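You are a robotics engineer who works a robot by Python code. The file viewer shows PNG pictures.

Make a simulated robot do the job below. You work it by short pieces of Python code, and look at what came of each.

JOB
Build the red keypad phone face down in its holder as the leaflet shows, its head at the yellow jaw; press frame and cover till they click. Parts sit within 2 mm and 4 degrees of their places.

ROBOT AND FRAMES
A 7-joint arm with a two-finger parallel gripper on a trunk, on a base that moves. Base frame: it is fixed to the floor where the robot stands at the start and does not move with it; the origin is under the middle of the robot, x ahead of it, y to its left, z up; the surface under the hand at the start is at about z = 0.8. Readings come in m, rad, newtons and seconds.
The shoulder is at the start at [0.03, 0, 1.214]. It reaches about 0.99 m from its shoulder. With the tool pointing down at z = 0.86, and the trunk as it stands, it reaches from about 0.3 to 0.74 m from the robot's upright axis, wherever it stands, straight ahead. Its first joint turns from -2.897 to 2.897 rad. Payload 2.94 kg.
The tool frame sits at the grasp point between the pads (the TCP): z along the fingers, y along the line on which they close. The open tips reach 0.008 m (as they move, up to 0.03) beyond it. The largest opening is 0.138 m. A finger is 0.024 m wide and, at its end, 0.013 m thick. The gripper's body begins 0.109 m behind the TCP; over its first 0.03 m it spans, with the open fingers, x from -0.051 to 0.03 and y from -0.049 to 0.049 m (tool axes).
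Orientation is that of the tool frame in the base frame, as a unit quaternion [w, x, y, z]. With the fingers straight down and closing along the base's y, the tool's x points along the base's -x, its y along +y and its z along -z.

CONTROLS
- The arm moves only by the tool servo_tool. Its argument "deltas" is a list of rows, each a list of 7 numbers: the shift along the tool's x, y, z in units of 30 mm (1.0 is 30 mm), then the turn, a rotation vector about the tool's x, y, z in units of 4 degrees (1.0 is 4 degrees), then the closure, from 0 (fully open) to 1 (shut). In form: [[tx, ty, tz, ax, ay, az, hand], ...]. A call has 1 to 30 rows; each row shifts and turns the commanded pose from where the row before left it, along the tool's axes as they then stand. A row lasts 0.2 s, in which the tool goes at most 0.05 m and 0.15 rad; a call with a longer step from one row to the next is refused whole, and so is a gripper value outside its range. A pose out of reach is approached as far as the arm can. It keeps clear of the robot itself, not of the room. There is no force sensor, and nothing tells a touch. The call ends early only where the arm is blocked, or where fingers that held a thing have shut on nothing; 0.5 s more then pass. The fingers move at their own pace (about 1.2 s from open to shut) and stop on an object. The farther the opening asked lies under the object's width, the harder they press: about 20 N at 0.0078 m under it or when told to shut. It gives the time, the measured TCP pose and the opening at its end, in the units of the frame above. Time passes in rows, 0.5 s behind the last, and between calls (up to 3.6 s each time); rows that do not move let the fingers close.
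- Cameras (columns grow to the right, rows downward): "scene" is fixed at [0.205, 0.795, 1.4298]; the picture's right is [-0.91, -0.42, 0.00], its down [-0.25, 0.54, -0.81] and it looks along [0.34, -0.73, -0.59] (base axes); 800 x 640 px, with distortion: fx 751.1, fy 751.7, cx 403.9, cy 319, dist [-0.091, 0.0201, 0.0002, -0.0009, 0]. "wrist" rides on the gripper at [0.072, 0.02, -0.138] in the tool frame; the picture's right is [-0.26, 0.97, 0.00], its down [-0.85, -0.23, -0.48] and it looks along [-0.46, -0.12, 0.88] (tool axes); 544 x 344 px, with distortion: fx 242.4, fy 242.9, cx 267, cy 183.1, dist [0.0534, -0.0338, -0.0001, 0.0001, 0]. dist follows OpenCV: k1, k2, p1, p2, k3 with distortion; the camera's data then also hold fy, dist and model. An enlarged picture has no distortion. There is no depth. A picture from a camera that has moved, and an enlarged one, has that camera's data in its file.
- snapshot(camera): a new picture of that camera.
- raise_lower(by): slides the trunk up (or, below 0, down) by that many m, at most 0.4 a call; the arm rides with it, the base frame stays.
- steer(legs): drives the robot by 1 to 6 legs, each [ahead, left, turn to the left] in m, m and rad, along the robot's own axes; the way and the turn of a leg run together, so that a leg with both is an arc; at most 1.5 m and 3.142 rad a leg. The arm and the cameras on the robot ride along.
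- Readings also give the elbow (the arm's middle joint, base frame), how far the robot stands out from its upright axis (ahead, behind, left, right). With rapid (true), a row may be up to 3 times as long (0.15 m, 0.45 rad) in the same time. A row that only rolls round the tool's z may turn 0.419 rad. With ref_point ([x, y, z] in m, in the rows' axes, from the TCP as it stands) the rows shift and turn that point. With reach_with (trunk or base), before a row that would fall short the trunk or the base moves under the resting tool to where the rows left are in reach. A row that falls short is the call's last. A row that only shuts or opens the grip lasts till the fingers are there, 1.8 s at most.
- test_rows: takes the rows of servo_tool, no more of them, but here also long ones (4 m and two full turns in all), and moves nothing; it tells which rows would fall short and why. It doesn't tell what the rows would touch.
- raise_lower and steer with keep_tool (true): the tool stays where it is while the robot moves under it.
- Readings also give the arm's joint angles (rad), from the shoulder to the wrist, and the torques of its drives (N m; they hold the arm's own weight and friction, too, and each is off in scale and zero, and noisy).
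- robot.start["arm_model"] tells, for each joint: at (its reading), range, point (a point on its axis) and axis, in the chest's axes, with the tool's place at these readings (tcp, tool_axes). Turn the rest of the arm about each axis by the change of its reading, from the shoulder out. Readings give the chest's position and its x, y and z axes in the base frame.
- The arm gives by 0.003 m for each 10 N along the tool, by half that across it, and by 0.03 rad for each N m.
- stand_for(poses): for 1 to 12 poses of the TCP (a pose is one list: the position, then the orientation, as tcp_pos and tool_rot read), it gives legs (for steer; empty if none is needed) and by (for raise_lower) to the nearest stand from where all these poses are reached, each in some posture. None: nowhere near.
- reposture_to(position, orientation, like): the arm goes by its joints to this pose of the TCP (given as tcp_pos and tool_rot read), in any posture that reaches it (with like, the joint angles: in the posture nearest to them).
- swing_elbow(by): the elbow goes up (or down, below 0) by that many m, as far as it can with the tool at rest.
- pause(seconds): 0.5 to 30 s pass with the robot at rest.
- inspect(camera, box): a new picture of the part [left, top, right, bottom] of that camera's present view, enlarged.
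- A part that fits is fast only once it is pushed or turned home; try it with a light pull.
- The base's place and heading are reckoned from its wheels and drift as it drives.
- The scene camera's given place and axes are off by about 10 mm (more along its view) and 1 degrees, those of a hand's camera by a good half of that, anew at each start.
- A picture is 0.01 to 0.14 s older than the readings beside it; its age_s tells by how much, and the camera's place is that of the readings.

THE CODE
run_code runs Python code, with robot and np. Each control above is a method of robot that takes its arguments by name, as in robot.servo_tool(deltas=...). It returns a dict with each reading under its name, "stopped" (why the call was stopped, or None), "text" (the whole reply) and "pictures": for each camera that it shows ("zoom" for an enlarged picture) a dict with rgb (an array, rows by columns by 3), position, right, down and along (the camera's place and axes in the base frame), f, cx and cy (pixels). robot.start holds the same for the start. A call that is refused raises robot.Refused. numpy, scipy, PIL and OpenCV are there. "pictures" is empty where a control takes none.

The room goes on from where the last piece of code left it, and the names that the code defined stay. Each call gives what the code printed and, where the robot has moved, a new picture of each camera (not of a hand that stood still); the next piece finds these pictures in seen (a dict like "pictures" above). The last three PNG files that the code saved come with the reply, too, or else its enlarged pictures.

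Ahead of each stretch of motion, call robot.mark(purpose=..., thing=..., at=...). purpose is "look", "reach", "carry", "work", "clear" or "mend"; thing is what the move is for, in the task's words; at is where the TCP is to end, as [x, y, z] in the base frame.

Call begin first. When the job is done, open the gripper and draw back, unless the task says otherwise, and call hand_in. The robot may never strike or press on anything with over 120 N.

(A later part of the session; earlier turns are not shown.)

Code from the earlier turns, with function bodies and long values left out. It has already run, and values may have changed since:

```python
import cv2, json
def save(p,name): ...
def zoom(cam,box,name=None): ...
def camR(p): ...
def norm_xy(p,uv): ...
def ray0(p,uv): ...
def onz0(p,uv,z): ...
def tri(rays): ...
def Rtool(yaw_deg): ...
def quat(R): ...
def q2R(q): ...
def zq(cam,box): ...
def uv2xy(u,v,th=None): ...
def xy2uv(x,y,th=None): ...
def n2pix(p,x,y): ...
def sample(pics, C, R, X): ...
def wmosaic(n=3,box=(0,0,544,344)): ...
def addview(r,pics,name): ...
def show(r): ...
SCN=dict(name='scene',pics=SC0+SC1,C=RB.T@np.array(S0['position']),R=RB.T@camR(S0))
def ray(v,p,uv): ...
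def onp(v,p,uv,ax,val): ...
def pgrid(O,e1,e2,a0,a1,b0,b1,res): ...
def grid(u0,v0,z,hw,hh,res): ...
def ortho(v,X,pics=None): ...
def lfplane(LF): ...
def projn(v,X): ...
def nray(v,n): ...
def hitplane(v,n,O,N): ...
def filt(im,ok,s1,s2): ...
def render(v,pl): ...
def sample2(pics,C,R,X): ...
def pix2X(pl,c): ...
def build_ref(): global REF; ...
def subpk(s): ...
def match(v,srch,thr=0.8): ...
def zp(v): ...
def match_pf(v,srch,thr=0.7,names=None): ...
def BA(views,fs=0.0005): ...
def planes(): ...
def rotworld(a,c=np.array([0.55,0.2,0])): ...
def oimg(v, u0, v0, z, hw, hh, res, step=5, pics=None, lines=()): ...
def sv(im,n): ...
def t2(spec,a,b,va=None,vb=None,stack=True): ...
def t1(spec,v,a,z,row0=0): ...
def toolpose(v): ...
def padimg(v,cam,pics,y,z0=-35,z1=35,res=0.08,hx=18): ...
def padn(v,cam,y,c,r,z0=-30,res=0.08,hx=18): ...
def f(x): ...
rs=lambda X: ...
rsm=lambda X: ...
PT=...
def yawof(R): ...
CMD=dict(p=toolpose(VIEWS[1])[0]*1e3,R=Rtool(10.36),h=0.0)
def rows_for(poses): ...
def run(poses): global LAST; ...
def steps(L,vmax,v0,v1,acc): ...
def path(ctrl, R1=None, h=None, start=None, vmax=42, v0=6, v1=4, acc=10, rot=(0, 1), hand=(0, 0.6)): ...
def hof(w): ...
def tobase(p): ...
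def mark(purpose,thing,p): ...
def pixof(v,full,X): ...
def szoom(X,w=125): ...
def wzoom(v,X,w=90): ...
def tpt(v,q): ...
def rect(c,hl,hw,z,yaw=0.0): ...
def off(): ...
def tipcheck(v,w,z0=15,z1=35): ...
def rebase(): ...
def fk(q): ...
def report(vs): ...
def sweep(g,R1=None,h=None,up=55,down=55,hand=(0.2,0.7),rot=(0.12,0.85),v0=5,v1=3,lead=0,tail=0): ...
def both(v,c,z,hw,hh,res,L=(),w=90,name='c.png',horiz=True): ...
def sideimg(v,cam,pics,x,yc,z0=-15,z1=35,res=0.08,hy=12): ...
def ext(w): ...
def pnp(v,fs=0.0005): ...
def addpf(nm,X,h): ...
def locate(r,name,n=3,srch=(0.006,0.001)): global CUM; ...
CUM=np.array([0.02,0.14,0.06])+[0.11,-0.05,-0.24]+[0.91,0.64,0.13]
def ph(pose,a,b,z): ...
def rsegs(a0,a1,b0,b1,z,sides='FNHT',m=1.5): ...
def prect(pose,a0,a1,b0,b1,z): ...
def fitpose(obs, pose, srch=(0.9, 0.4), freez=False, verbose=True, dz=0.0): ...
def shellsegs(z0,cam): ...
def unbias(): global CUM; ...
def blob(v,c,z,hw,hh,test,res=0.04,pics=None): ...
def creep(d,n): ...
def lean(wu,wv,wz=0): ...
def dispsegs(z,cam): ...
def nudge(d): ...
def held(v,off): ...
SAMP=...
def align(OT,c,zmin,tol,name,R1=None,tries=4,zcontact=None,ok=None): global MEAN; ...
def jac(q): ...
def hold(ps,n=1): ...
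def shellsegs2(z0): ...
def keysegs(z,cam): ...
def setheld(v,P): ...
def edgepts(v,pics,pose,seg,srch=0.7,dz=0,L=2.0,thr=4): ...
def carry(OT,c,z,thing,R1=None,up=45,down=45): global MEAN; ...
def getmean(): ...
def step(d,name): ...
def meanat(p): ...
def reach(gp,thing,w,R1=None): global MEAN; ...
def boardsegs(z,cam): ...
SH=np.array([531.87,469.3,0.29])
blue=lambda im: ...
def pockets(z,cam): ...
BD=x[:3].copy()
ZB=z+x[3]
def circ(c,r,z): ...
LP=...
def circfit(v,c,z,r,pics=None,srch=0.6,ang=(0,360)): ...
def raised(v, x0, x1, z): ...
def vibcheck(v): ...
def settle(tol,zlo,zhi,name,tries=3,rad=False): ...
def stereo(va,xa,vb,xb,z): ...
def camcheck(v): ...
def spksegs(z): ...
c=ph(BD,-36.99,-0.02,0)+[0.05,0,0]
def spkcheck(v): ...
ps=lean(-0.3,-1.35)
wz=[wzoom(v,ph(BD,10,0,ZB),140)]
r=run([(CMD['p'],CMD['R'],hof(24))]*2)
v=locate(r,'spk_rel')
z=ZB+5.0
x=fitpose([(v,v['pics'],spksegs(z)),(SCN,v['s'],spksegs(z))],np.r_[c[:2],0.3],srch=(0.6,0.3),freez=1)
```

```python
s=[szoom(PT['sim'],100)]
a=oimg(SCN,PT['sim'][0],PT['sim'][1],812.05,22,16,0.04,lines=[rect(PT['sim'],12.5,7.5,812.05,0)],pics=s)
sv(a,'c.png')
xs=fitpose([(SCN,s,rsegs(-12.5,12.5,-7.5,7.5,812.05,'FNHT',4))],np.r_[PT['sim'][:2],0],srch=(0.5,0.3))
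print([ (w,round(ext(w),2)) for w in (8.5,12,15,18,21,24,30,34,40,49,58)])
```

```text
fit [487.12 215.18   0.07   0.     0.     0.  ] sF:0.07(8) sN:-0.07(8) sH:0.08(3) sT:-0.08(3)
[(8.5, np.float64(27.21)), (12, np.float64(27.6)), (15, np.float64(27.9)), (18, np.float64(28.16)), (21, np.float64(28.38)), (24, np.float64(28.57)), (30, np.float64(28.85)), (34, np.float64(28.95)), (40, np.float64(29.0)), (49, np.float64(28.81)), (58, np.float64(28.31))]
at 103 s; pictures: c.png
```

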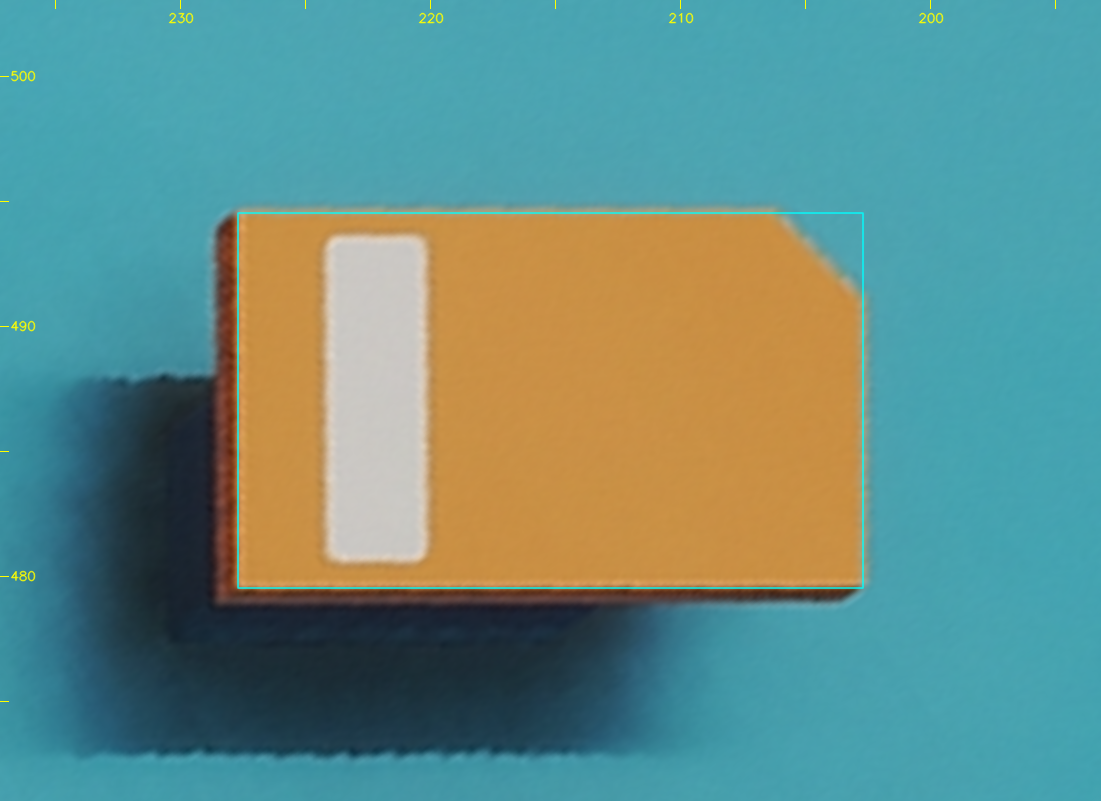

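```python
print(np.array(SAMP).round(2), meanat(PT['sim']))
gp=np.array([487.1,215.2,838.15])
r=reach(gp,'SIM card',24,R1=Rtool(89.9)); v=locate(r,'sim0')
HS=[szoom(PT['holder'],130)]
both(v,PT['sim'],812.05,22,20,0.07,[rect(PT['sim'],12.5,7.5,812.05,0)])
sv(oimg(SCN,SH[0],SH[1],ZB+1.55,62,30,0.1,lines=LP,pics=HS),'h.png')
print('lip',held(v,np.array([0,0,26.55])))
```

```text
[[-0.38  0.7  -0.7 ]
 [ 0.13  0.09 -0.18]
 [ 0.16 -0.3  -0.38]
 [ 0.36 -0.08 -0.2 ]
 [ 0.04  0.37  0.5 ]
 [-0.04  0.53  0.56]
 [-0.51  0.52  0.05]
 [-0.09 -0.75 -1.2 ]
 [ 0.37 -0.9  -0.94]
 [ 0.07  0.05 -1.14]
 [-0.06  1.02 -0.42]
 [-0.61  0.35 -0.62]
 [-0.74  0.03 -1.2 ]
 [-0.69  0.2   0.11]
 [-1.15  0.2  -1.14]
 [-0.71 -0.05 -1.14]
 [-1.26 -0.85 -0.91]
 [-0.98 -1.07 -0.59]
 [-1.82  0.14 -1.22]
 [-1.03 -0.35 -0.89]
 [-0.54 -0.57 -1.4 ]
 [-0.37 -0.68 -1.02]
 [-0.73  0.07 -0.34]
 [-0.24  0.93 -0.32]
 [-0.01  0.15 -0.76]
 [ 0.23  0.6  -0.74]
 [-0.88  0.33 -0.82]
 [-0.17  0.61 -0.63]] [ 0.0792  0.6332 -0.5427]
{'stopped': None, 'time': 106.4, 'tcp_pos': [0.5183, 0.129, 0.8358], 'tool_rot': [0.0, -0.639, 0.769, 0.001], 'gripper_width': 0.024}
q [0.124, 0.803, 0.134, 2.101, -0.377, 0.262, -1.045] tau [-1.27, -19.68, 2.88, -2.67, -0.02, -0.15, -0.19] base [0.0918, 0.1283, 0.006] chest [0.0908, 0.1286, 1.2146]
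sim0 {'tab': 3, 'leaf': 4, 'pf': 4} 11 0.204 vs fk [-0.08 -0.6  -0.68] 
  tcp [486.69 214.05 838.01] -cmd [-0.41 -1.15 -0.14] cum [-0.33 -0.52 -0.69] rot-cmd [ 0.37 -0.14  0.05] yaw 89.95 w 0.024
lip [486.7606 214.2153 811.4562]
at 106 s; pictures: scene, wrist, c.png, h.png
```

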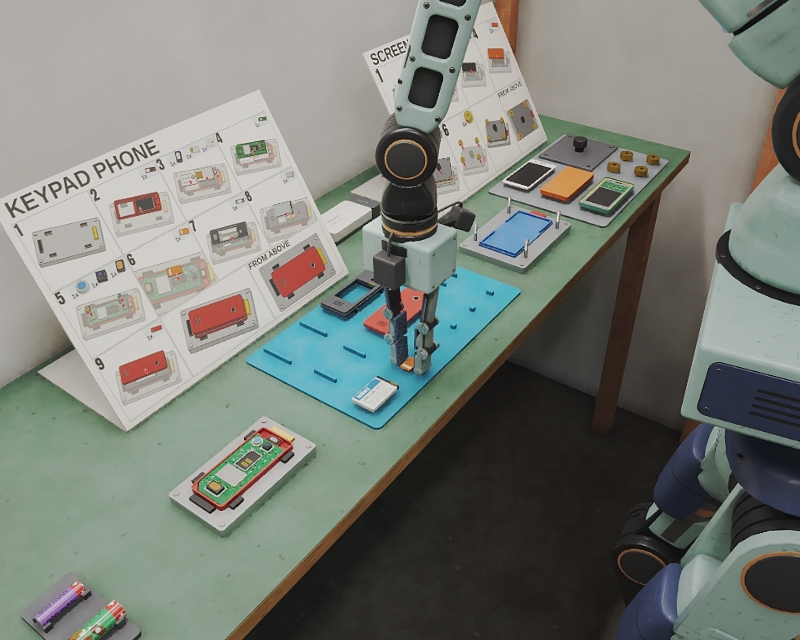

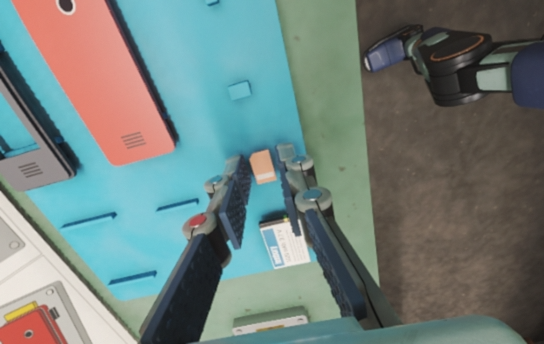

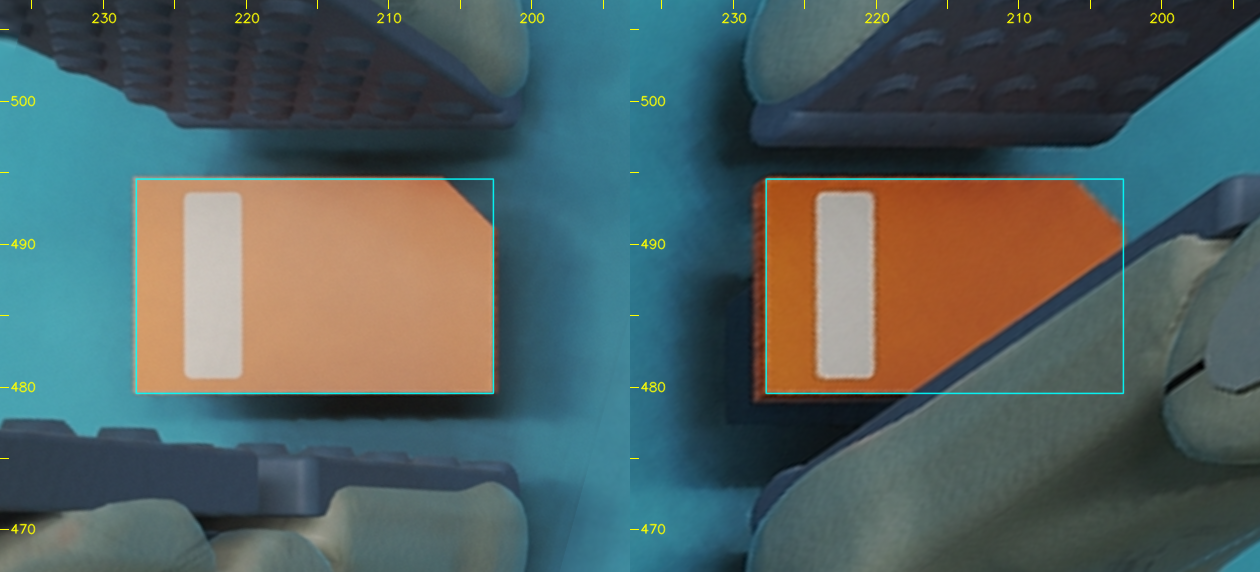

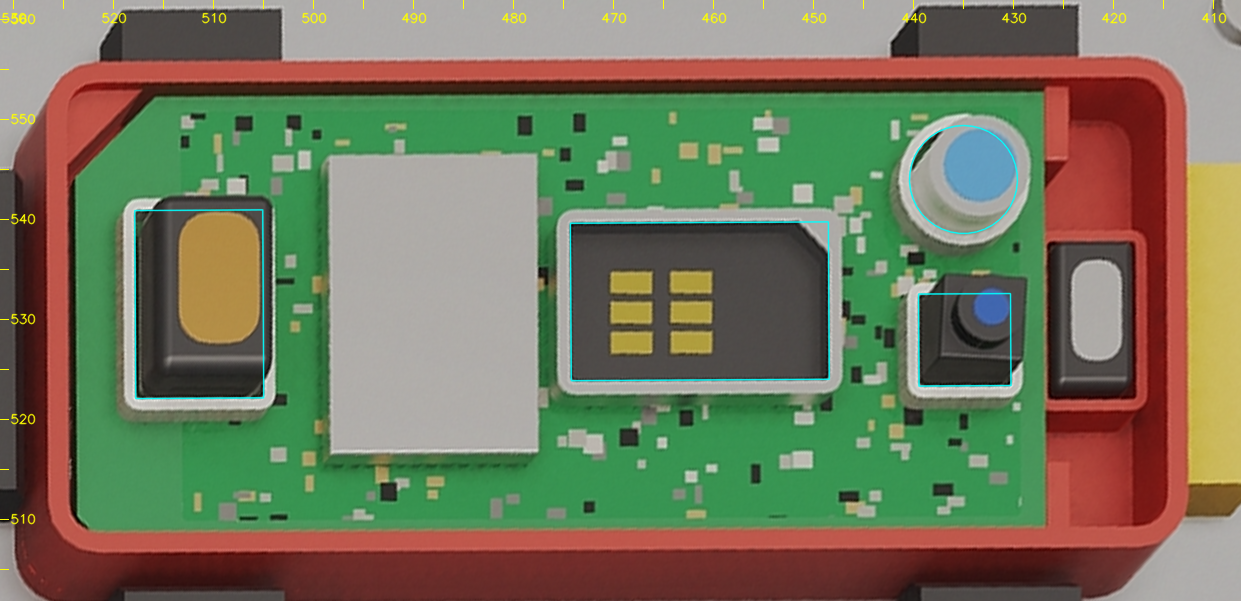

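```python
def simsegs(z,cam='w'):
    lab=rsegs(-9.0,-4.95,-6.52,6.52,z,'FN',0.8)+rsegs(-9.0,-4.95,-6.52,6.52,z,'HT',1)
    return lab+(rsegs(-12.55,12.55,-7.55,7.55,z,'HT',4) if cam=='w' else [])
x0=fitpose([(v,v['pics'],simsegs(812.05)),(SCN,v['s'],simsegs(812.05,'s'))],np.r_[487.1,215.2,0],srch=(0.5,0.3),freez=1)
r=run([(CMD['p'],CMD['R'],hof(11))]*2); v=locate(r,'sim1')
both(v,PT['sim'],812.05,22,20,0.07,[rect(PT['sim'],12.5,7.5,812.05,0)])
x1=fitpose([(v,v['pics'],simsegs(812.05)),(SCN,v['s'],simsegs(812.05,'s'))],np.r_[486.8,215.2,0],srch=(0.6,0.3),freez=1)
x1w=fitpose([(v,v['pics'],simsegs(812.05))],np.r_[486.8,215.2,0],srch=(0.6,0.3))
```

```text
fit [487.1  215.27   0.17   0.09   0.     0.  ] wF:0.01(1) wN:0.02(1) wH:-0.02(5) wT:-0.02(5) wH:0.08(3) wT:0.00(3) sF:-0.00(1) sN:-0.03(1) sH:0.00(5) sT:-0.00(5)
{'stopped': None, 'time': 107.2, 'tcp_pos': [0.5184, 0.129, 0.8358], 'tool_rot': [0.0, -0.639, 0.769, 0.001], 'gripper_width': 0.0155}
q [0.124, 0.803, 0.134, 2.101, -0.377, 0.262, -1.045] tau [-0.65, -18.84, 3.01, -3.08, -0.02, -0.05, -0.2] base [0.0918, 0.1283, 0.006] chest [0.0908, 0.1286, 1.2146]
sim1 {'tab': 3, 'leaf': 4, 'pf': 3} 10 0.191 vs fk [-0.01  0.04  0.15] 
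  tcp [486.68 214.08 838.15] -cmd [-0.01  0.04  0.15] cum [-0.34 -0.48 -0.54] rot-cmd [ 0.36 -0.16  0.05] yaw 89.95 w 0.0155
fit [486.25 215.27  -0.92   0.53   0.     0.  ] wF:0.23(1) wH:-0.02(5) wT:-0.02(5) wH:0.07(3) wT:0.00(3) sF:-0.00(1) sN:-0.06(1) sH:0.04(5) sT:-0.07(5)
fit [486.5  215.52  -1.47   0.     0.     0.  ] wF:-0.00(1) wH:-0.01(5) wT:-0.02(5) wH:0.13(3) wT:-0.01(3)
at 107 s; pictures: scene, wrist, c.png
```

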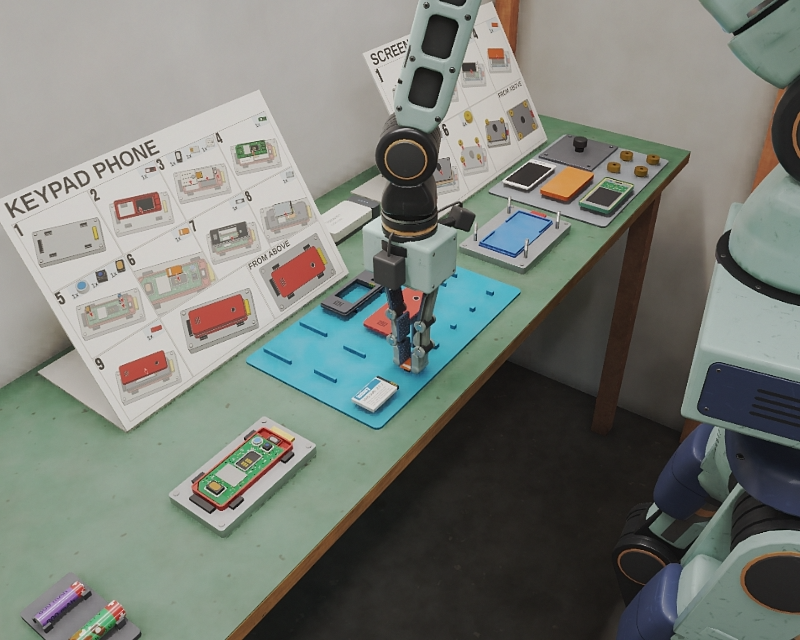

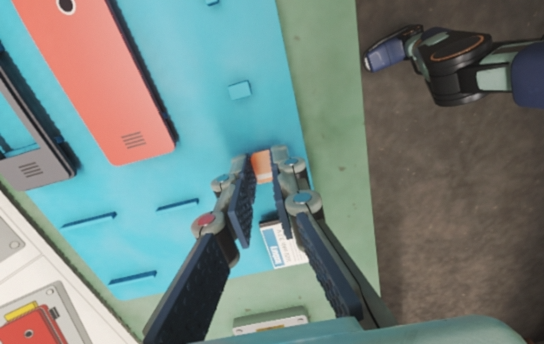

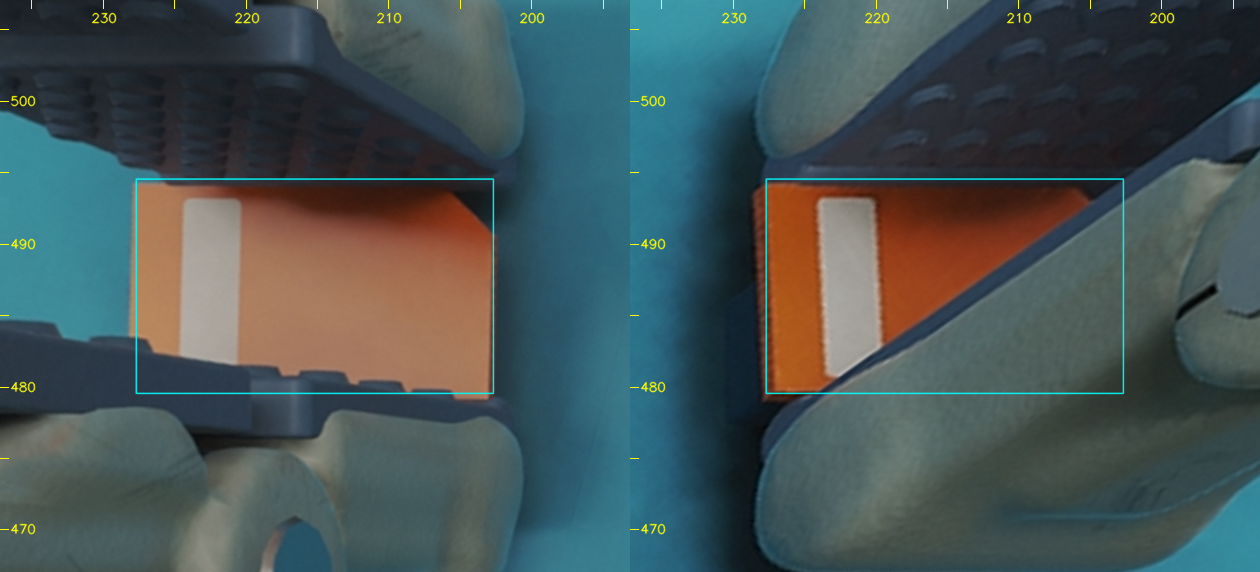

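```python
def simsegs(z,cam='w'):
    lab=rsegs(-9.0,-4.95,-6.52,6.52,z,'F',0.6)+rsegs(-9.0,-4.95,-5,6.52,z,'HT',0.8)
    if cam=='w': return lab+rsegs(-12.55,12.6,-3,7,z,'T',0.3)+rsegs(-12.55,12.6,-7,4,z,'H',0.3)+rsegs(10.2,12.3,-7.55,7.55,z,'N',0)+rsegs(-12.4,-10.3,-7.55,7.55,z,'F',0)
    return lab+rsegs(-9.0,-7,-6.52,6.52,z,'N',0.4)
x1=fitpose([(v,v['pics'],simsegs(812.14)),(SCN,v['s'],simsegs(812.14,'s'))],np.r_[486.5,215.27,0],srch=(0.6,0.3,0.2),freez=2,dz=0.4)
s=szoom(PT['sim'],100); a=s['rgb']; print(a.shape); h,w=a.shape[:2]
b=wzoom(v,PT['sim'],80)['rgb']; print(b.shape)
sv(cv2.resize(a[h//2-170:h//2+110,w//2-170:w//2+170],None,fx=2.6,fy=2.6,interpolation=cv2.INTER_CUBIC),'a.png'); sv(cv2.resize(b,None,fx=1.5,fy=1.5,interpolation=cv2.INTER_CUBIC),'b.png')
```

```text
fit [486.66 215.29  -0.16   0.37  -0.37  -5.42] wF:-0.02(1) wH:-0.01(4) wT:-0.01(4) wT:0.01(4) wH:0.00(5) wN:0.00(1) wF:0.02(1) sF:-0.04(1) sH:0.00(4) sT:-0.00(4) sN:0.03(1)
(640, 800, 3)
(346, 544, 3)
at 107 s; pictures: a.png, b.png
```

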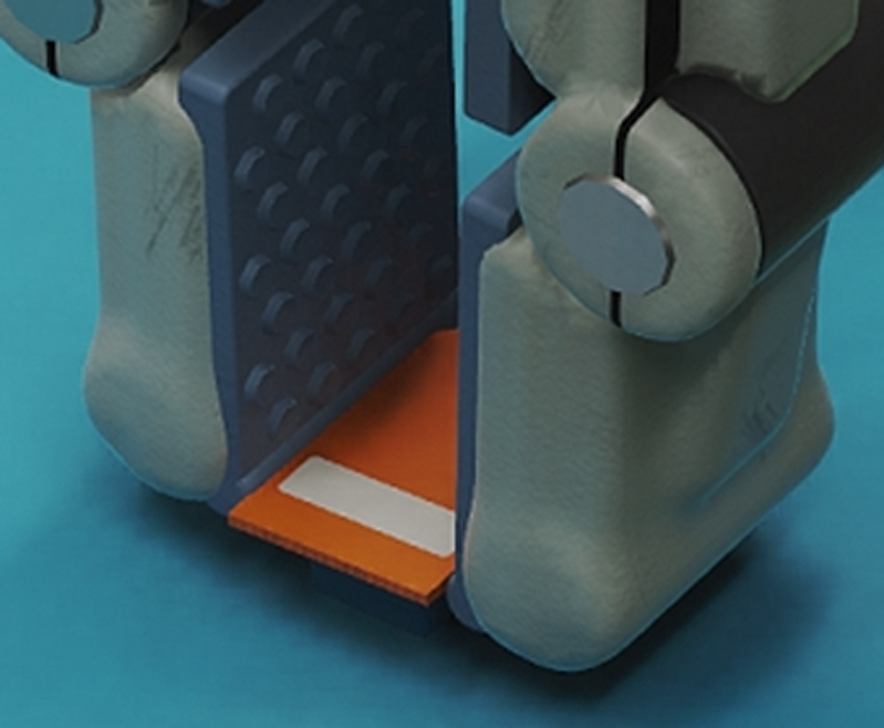

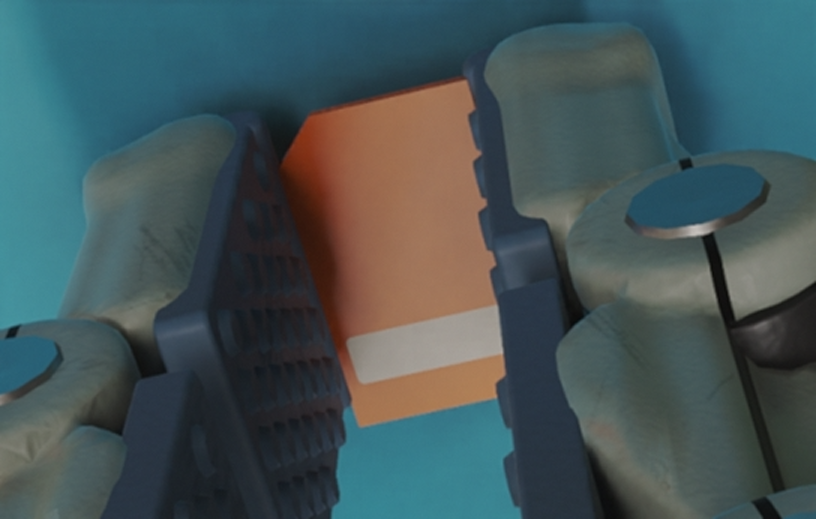

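```python
OL=setheld(v,np.r_[486.66,215.28,812.51]); OT=OL+[0,0,0.5]; print(OL)
c=ph(BD,13.07,0,0)+[0.05,0,0]
r=carry(OT,c,850.0,'SIM card',R1=Rtool(90.3)); v=locate(r,'sim2'); SAMP.append(CUM.copy())
def simcheck(v):
    P=held(v,OL); z=P[2]
    both(v,c,z,20,16,0.064,[prect(BD,0.17,25.97,-7.87,7.87,z),prect(BD,0.17,25.97,-7.87,7.87,ZB+1.55)])
    x=fitpose([(v,v['pics'],simsegs(z)),(SCN,v['s'],simsegs(z,'s')[:1]+rsegs(-9.0,-4.95,1,6.52,z,'T',0.8))],np.r_[P[:2],0.3],srch=(0.6,0.3,0.2),freez=2)
    print('held',(held(v,OT)[:2]-c[:2]).round(2),'slip',(x[:2]-P[:2]).round(2),'bottom',(z-0.9).round(2))
simcheck(v)
```

```text
[-1.036   0.0937 25.6487]
{'stopped': None, 'time': 110.3, 'tcp_pos': [0.6081, 0.3626, 0.8487], 'tool_rot': [0.0, -0.642, 0.767, -0.001], 'gripper_width': 0.0155}
q [-0.3, 0.976, 0.201, 1.58, -0.29, 0.614, -0.738] tau [-0.58, -24.44, 3.73, -4.54, -0.08, 0.03, -0.19] base [0.0918, 0.1283, 0.006] chest [0.0908, 0.1286, 1.2146]
sim2 {'tab': 20, 'leaf': 2, 'pf': 0} 22 0.215 vs fk [0.66 0.04 0.28] 
  tcp [532.5  460.44 849.84] -cmd [ 0.67  0.29 -0.16] cum [ 0.35  0.71 -0.86] rot-cmd [ 0.36 -0.32  0.12] yaw 90.42 w 0.0155
fit [532.56 461.65   0.24  -0.09  -0.18  -4.87] wF:-0.04(1) wH:-0.02(4) wT:-0.02(4) wT:0.03(4) wH:0.00(5) wN:0.01(1) wF:0.10(1) sF:-0.04(1) sT:0.02(1)
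held [0.7  0.27] slip [0.02 0.02] bottom 823.3
at 110 s; pictures: scene, wrist, c.png
```

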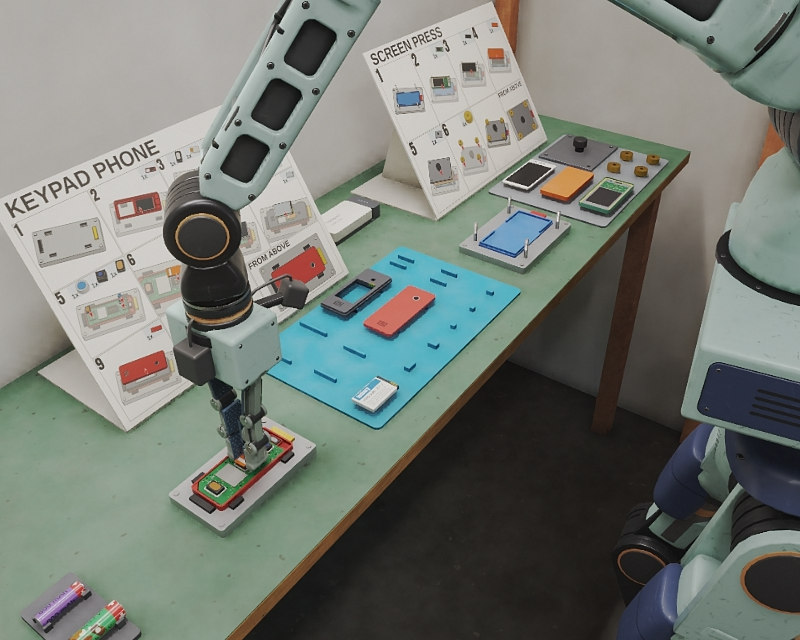

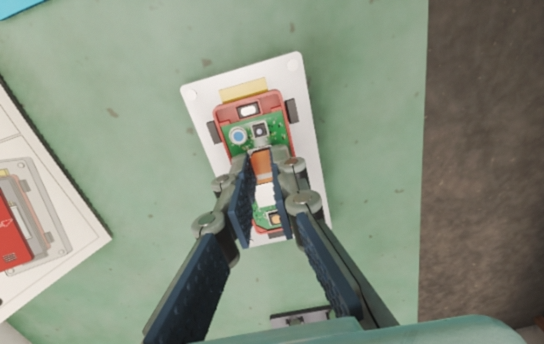

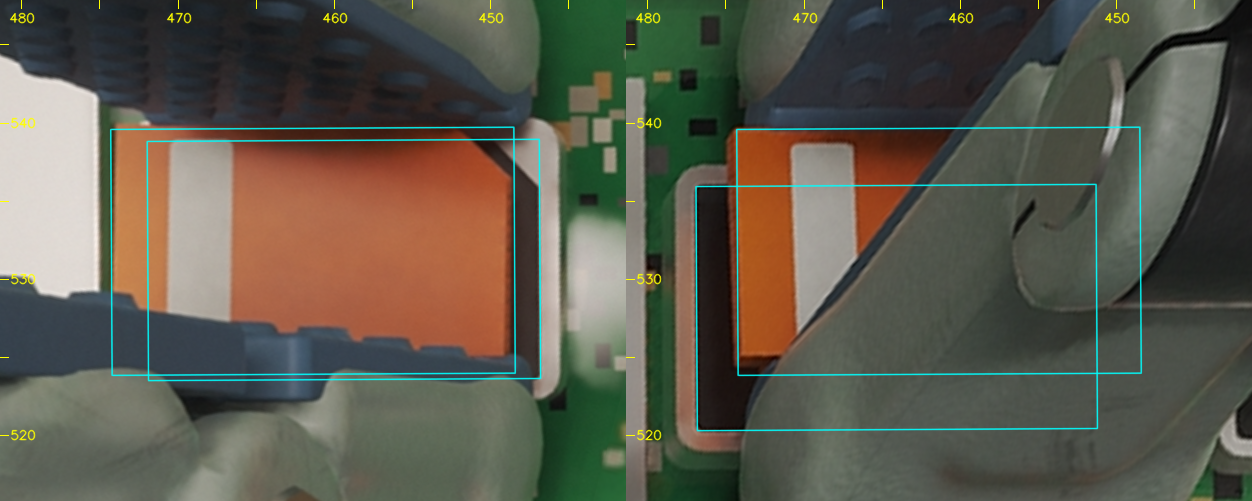

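```python
v=step([-0.62,-0.3,-0.1],'sim3'); simcheck(v)
```

```text
{'stopped': None, 'time': 111.2, 'tcp_pos': [0.6078, 0.3632, 0.8492], 'tool_rot': [-0.001, -0.642, 0.767, 0.0], 'gripper_width': 0.0155}
q [-0.3, 0.974, 0.201, 1.583, -0.29, 0.613, -0.737] tau [-0.48, -23.65, 3.73, -4.93, -0.09, -0.09, -0.2] base [0.0918, 0.1283, 0.006] chest [0.0908, 0.1286, 1.2146]
sim3 {'tab': 20, 'leaf': 2, 'pf': 0} 22 0.186 vs fk [-0.25 -0.39 -0.29] 
  tcp [531.68 459.77 849.96] -cmd [-0.21 -0.37  0.21] cum [ 0.14  0.34 -0.65] rot-cmd [ 0.38 -0.31  0.13] yaw 90.43 w 0.0155
held [-0.13 -0.39] z 849.96
fit [531.71 461.02   0.47  -0.07  -0.39  -5.11] wF:0.03(1) wH:-0.01(4) wT:-0.01(4) wT:0.02(4) wH:0.00(4) wN:-0.00(1) wF:-0.02(1) sF:-0.01(1) sT:0.01(1)
held [-0.13 -0.39] slip [0.   0.04] bottom 823.41
at 111 s; pictures: scene, wrist, c.png
```

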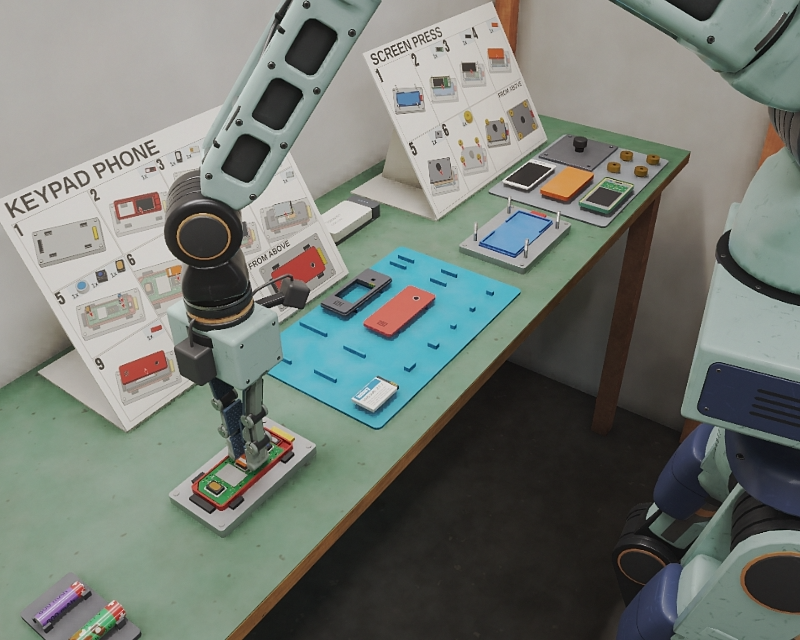

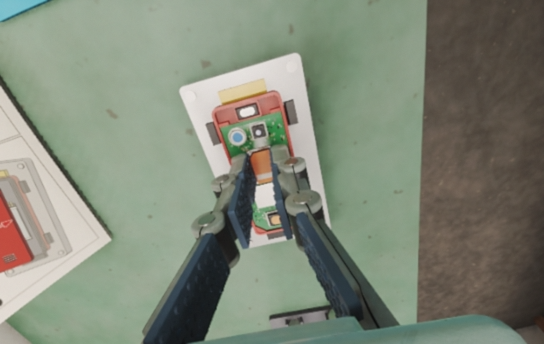

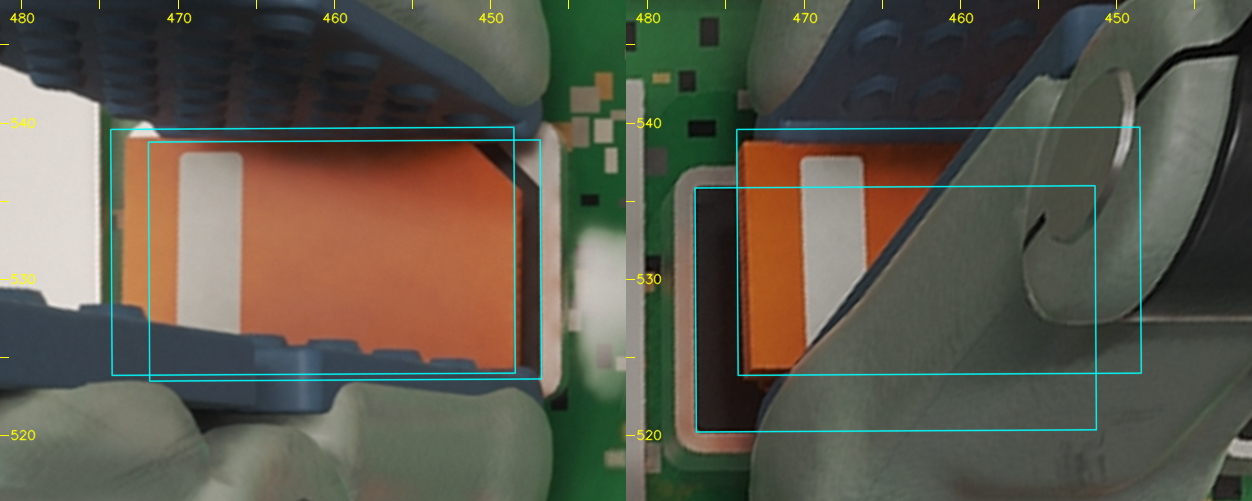

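```python
ps=lean(0.7,-0.2); r=run(ps*5); v=locate(r,'sim4'); simcheck(v)
```

```text
{'stopped': None, 'time': 112.3, 'tcp_pos': [0.6066, 0.363, 0.8497], 'tool_rot': [0.005, -0.642, 0.766, 0.003], 'gripper_width': 0.0155}
q [-0.293, 0.97, 0.206, 1.593, -0.288, 0.597, -0.742] tau [-0.65, -23.77, 3.61, -4.63, -0.03, 0.0, -0.22] base [0.0918, 0.1283, 0.006] chest [0.0908, 0.1286, 1.2146]
sim4 {'tab': 20, 'leaf': 2, 'pf': 0} 22 0.194 vs fk [-0.54 -0.11 -0.31] 
  tcp [531.07 460.56 849.92] -cmd [-0.6   0.79 -0.03] cum [-0.46  1.13 -0.68] rot-cmd [ 0.38 -0.22  0.13] yaw 90.43 w 0.0155
fit [531.17 462.11   0.17  -0.1   -2.06  -5.68] wF:-0.05(1) wH:-0.00(4) wT:0.01(4) wT:-0.07(4) wH:-0.01(5) wN:0.01(1) wF:0.06(1) sF:-0.02(1) sT:0.01(1)
held [-0.68  0.72] slip [0.02 0.03] bottom 823.4
at 112 s; pictures: scene, wrist, c.png
```

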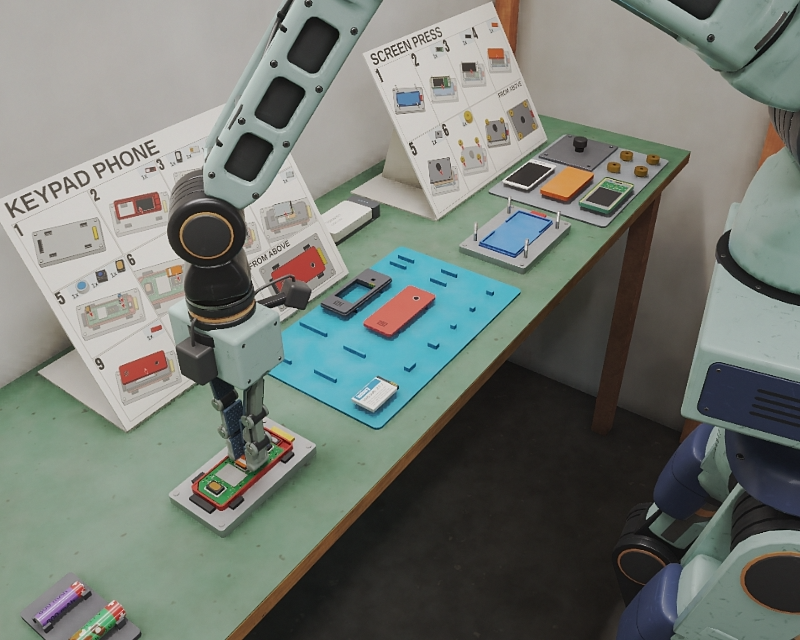

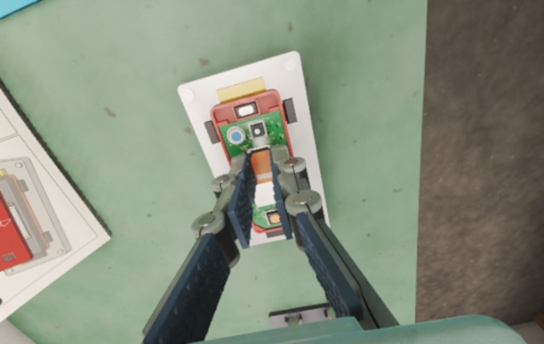

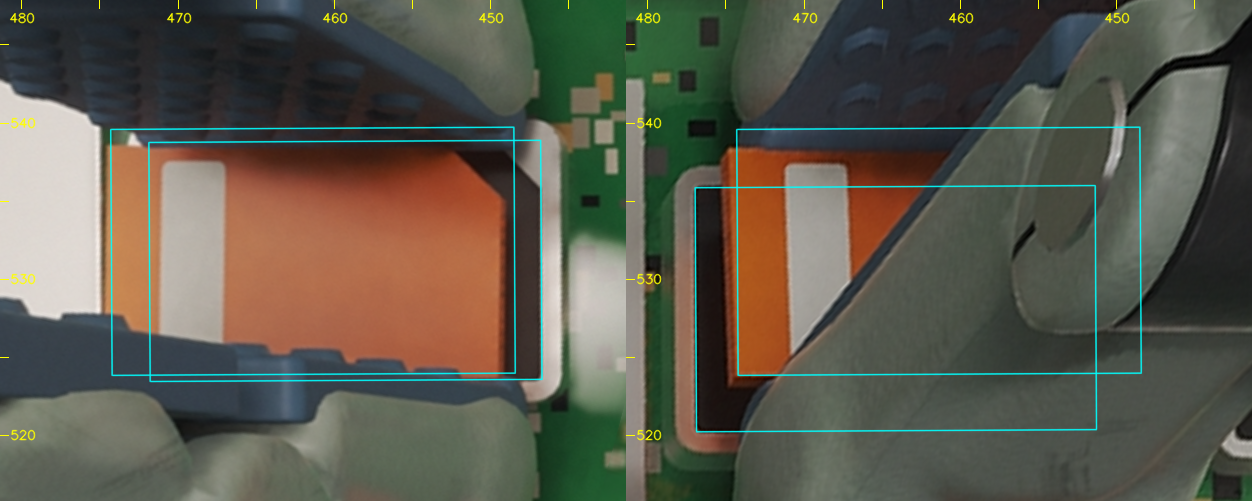

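```python
v=step([0.37,-0.52,0],'sim5'); simcheck(v)
```

```text
{'stopped': None, 'time': 113.2, 'tcp_pos': [0.6068, 0.362, 0.8491], 'tool_rot': [0.005, -0.642, 0.766, 0.003], 'gripper_width': 0.0155}
q [-0.291, 0.97, 0.206, 1.597, -0.288, 0.595, -0.744] tau [-0.66, -23.45, 3.93, -4.79, -0.03, 0.03, -0.25] base [0.0918, 0.1283, 0.006] chest [0.0908, 0.1286, 1.2146]
sim5 {'tab': 20, 'leaf': 2, 'pf': 0} 22 0.234 vs fk [1.05 0.19 0.99] 
  tcp [531.25 459.18 850.03] -cmd [-0.2  -0.85  0.11] cum [-0.66  0.27 -0.57] rot-cmd [ 0.4  -0.26  0.13] yaw 90.42 w 0.0155
held [-0.49 -0.64] z 850.03
fit [531.36 460.77   0.4   -0.1   -1.81  -4.93] wF:0.01(1) wH:-0.01(4) wT:-0.01(4) wT:0.02(4) wH:0.00(5) wN:0.00(1) wF:0.00(1) sF:-0.02(1) sT:0.01(1)
held [-0.49 -0.64] slip [0.01 0.05] bottom 823.51
at 113 s; pictures: scene, wrist, c.png
```

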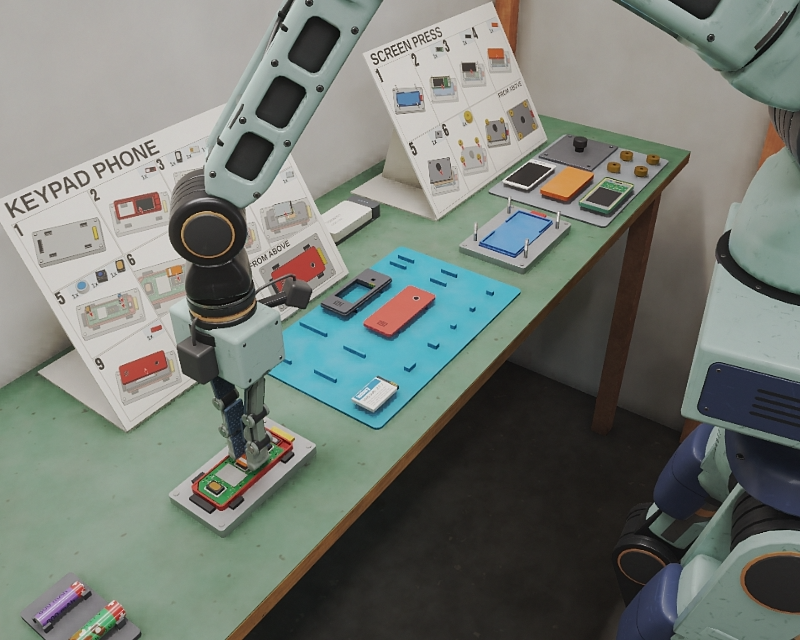

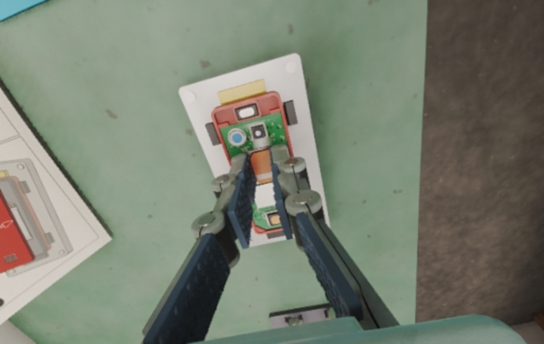

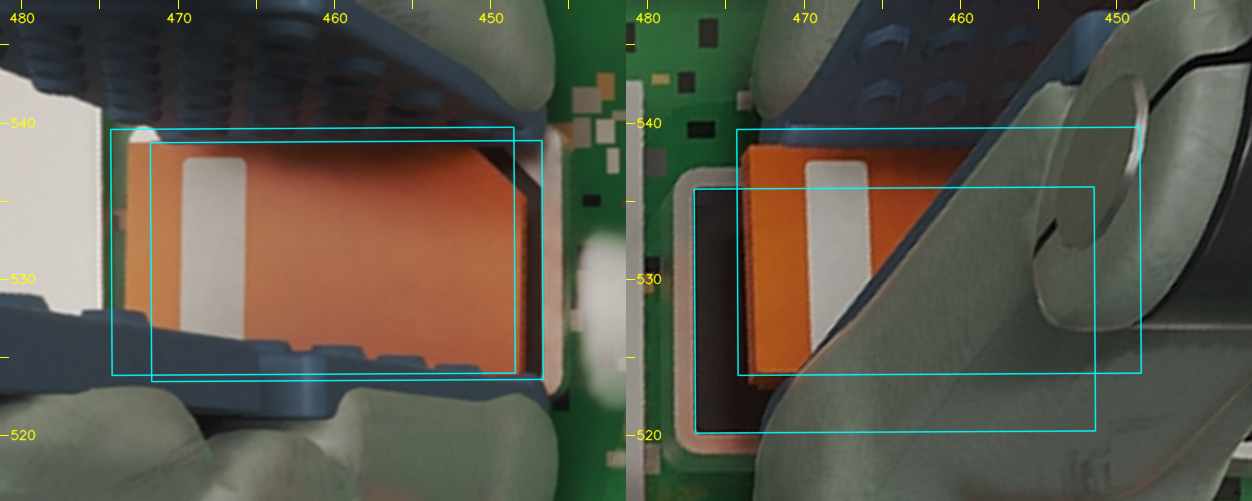

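```python
v=step([0.45,0.42,0],'sim6'); simcheck(v)
```

```text
{'stopped': None, 'time': 114.1, 'tcp_pos': [0.6067, 0.3621, 0.849], 'tool_rot': [0.005, -0.642, 0.766, 0.003], 'gripper_width': 0.0155}
q [-0.291, 0.97, 0.206, 1.597, -0.288, 0.595, -0.742] tau [-0.54, -24.02, 3.84, -4.8, -0.03, -0.01, -0.2] base [0.0918, 0.1283, 0.006] chest [0.0908, 0.1286, 1.2146]
sim6 {'tab': 20, 'leaf': 2, 'pf': 0} 22 0.163 vs fk [-0.05  0.19 -0.26] 
  tcp [531.19 459.37 849.77] -cmd [-0.5  -0.23 -0.26] cum [-1.16  0.04 -0.84] rot-cmd [ 0.37 -0.22  0.14] yaw 90.43 w 0.0155
held [-0.56 -0.47] z 849.77
fit [531.29 460.92   0.38  -0.07  -1.74  -5.11] wF:0.01(1) wH:-0.02(4) wT:-0.01(4) wT:0.02(4) wH:0.00(5) wN:0.01(1) wF:0.04(1) sF:-0.06(1) sT:0.03(1)
held [-0.56 -0.47] slip [0.01 0.04] bottom 823.24
at 114 s; pictures: scene, wrist, c.png
```

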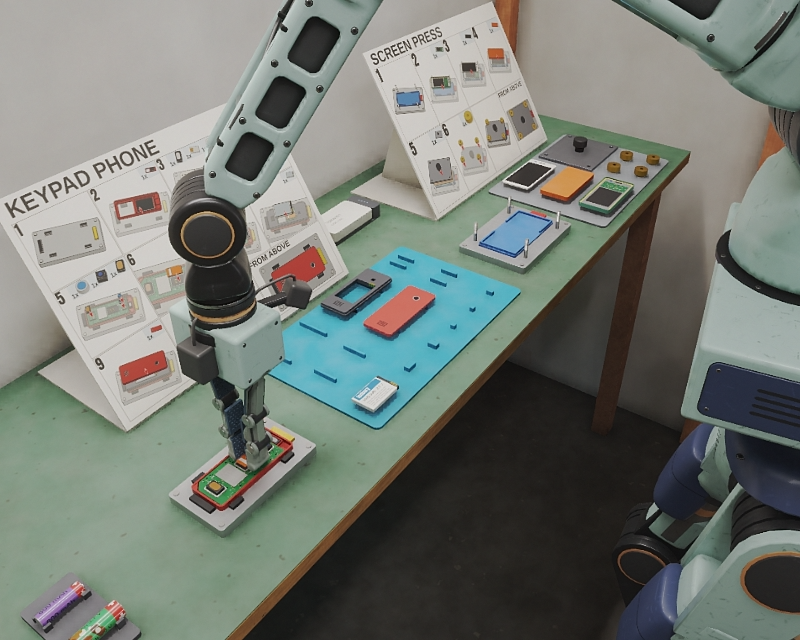

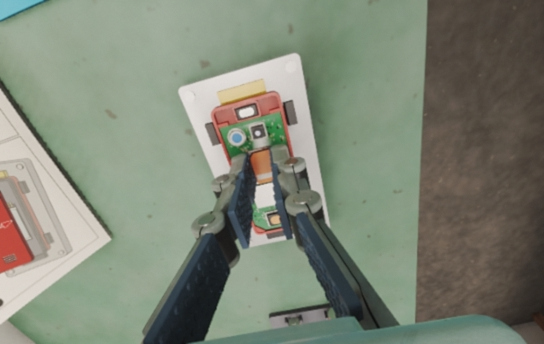

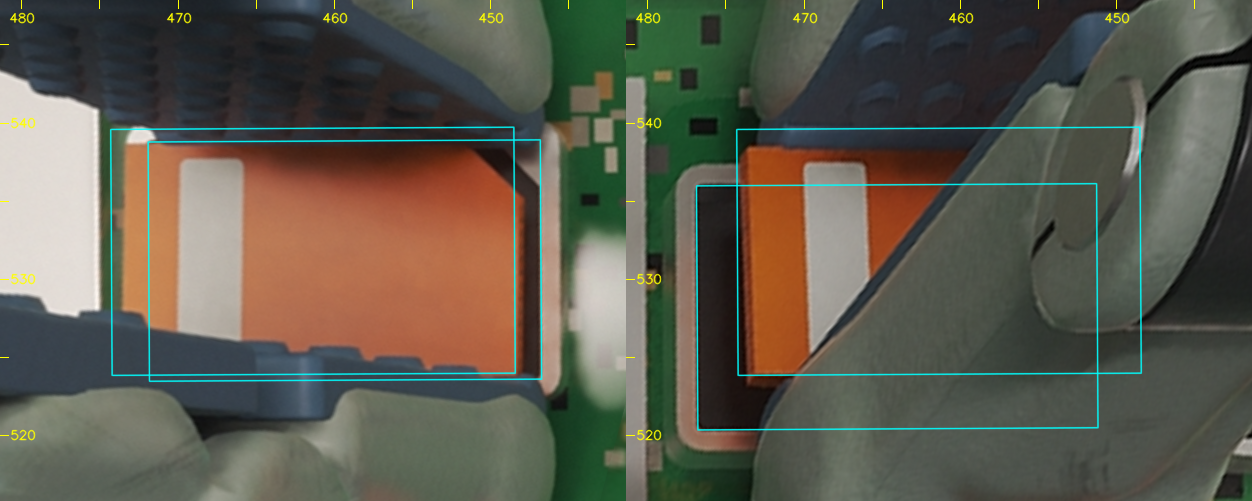

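```python
v=step([0.3,0.2,0],'sim7'); simcheck(v)
```

```text
{'stopped': None, 'time': 115.0, 'tcp_pos': [0.6089, 0.3616, 0.8486], 'tool_rot': [0.005, -0.642, 0.766, 0.003], 'gripper_width': 0.0155}
q [-0.29, 0.972, 0.206, 1.592, -0.288, 0.597, -0.745] tau [-0.77, -24.52, 4.0, -4.5, -0.02, -0.06, -0.17] base [0.0918, 0.1283, 0.006] chest [0.0908, 0.1286, 1.2146]
sim7 {'tab': 20, 'leaf': 2, 'pf': 0} 22 0.186 vs fk [-0.31 -0.44 -0.08] 
  tcp [532.53 459.11 849.72] -cmd [ 1.04 -0.46 -0.05] cum [-0.12 -0.42 -0.89] rot-cmd [ 0.37 -0.22  0.13] yaw 90.43 w 0.0155
held [ 0.78 -0.73] z 849.72
fit [532.63 460.69   0.34  -0.12  -2.29  -4.65] wF:-0.03(1) wH:0.02(4) wT:0.04(4) wT:-0.08(4) wH:-0.01(5) wN:0.02(1) wF:0.15(1) sF:-0.06(1) sT:0.04(1)
held [ 0.78 -0.73] slip [0.01 0.06] bottom 823.19
at 115 s; pictures: scene, wrist, c.png
```

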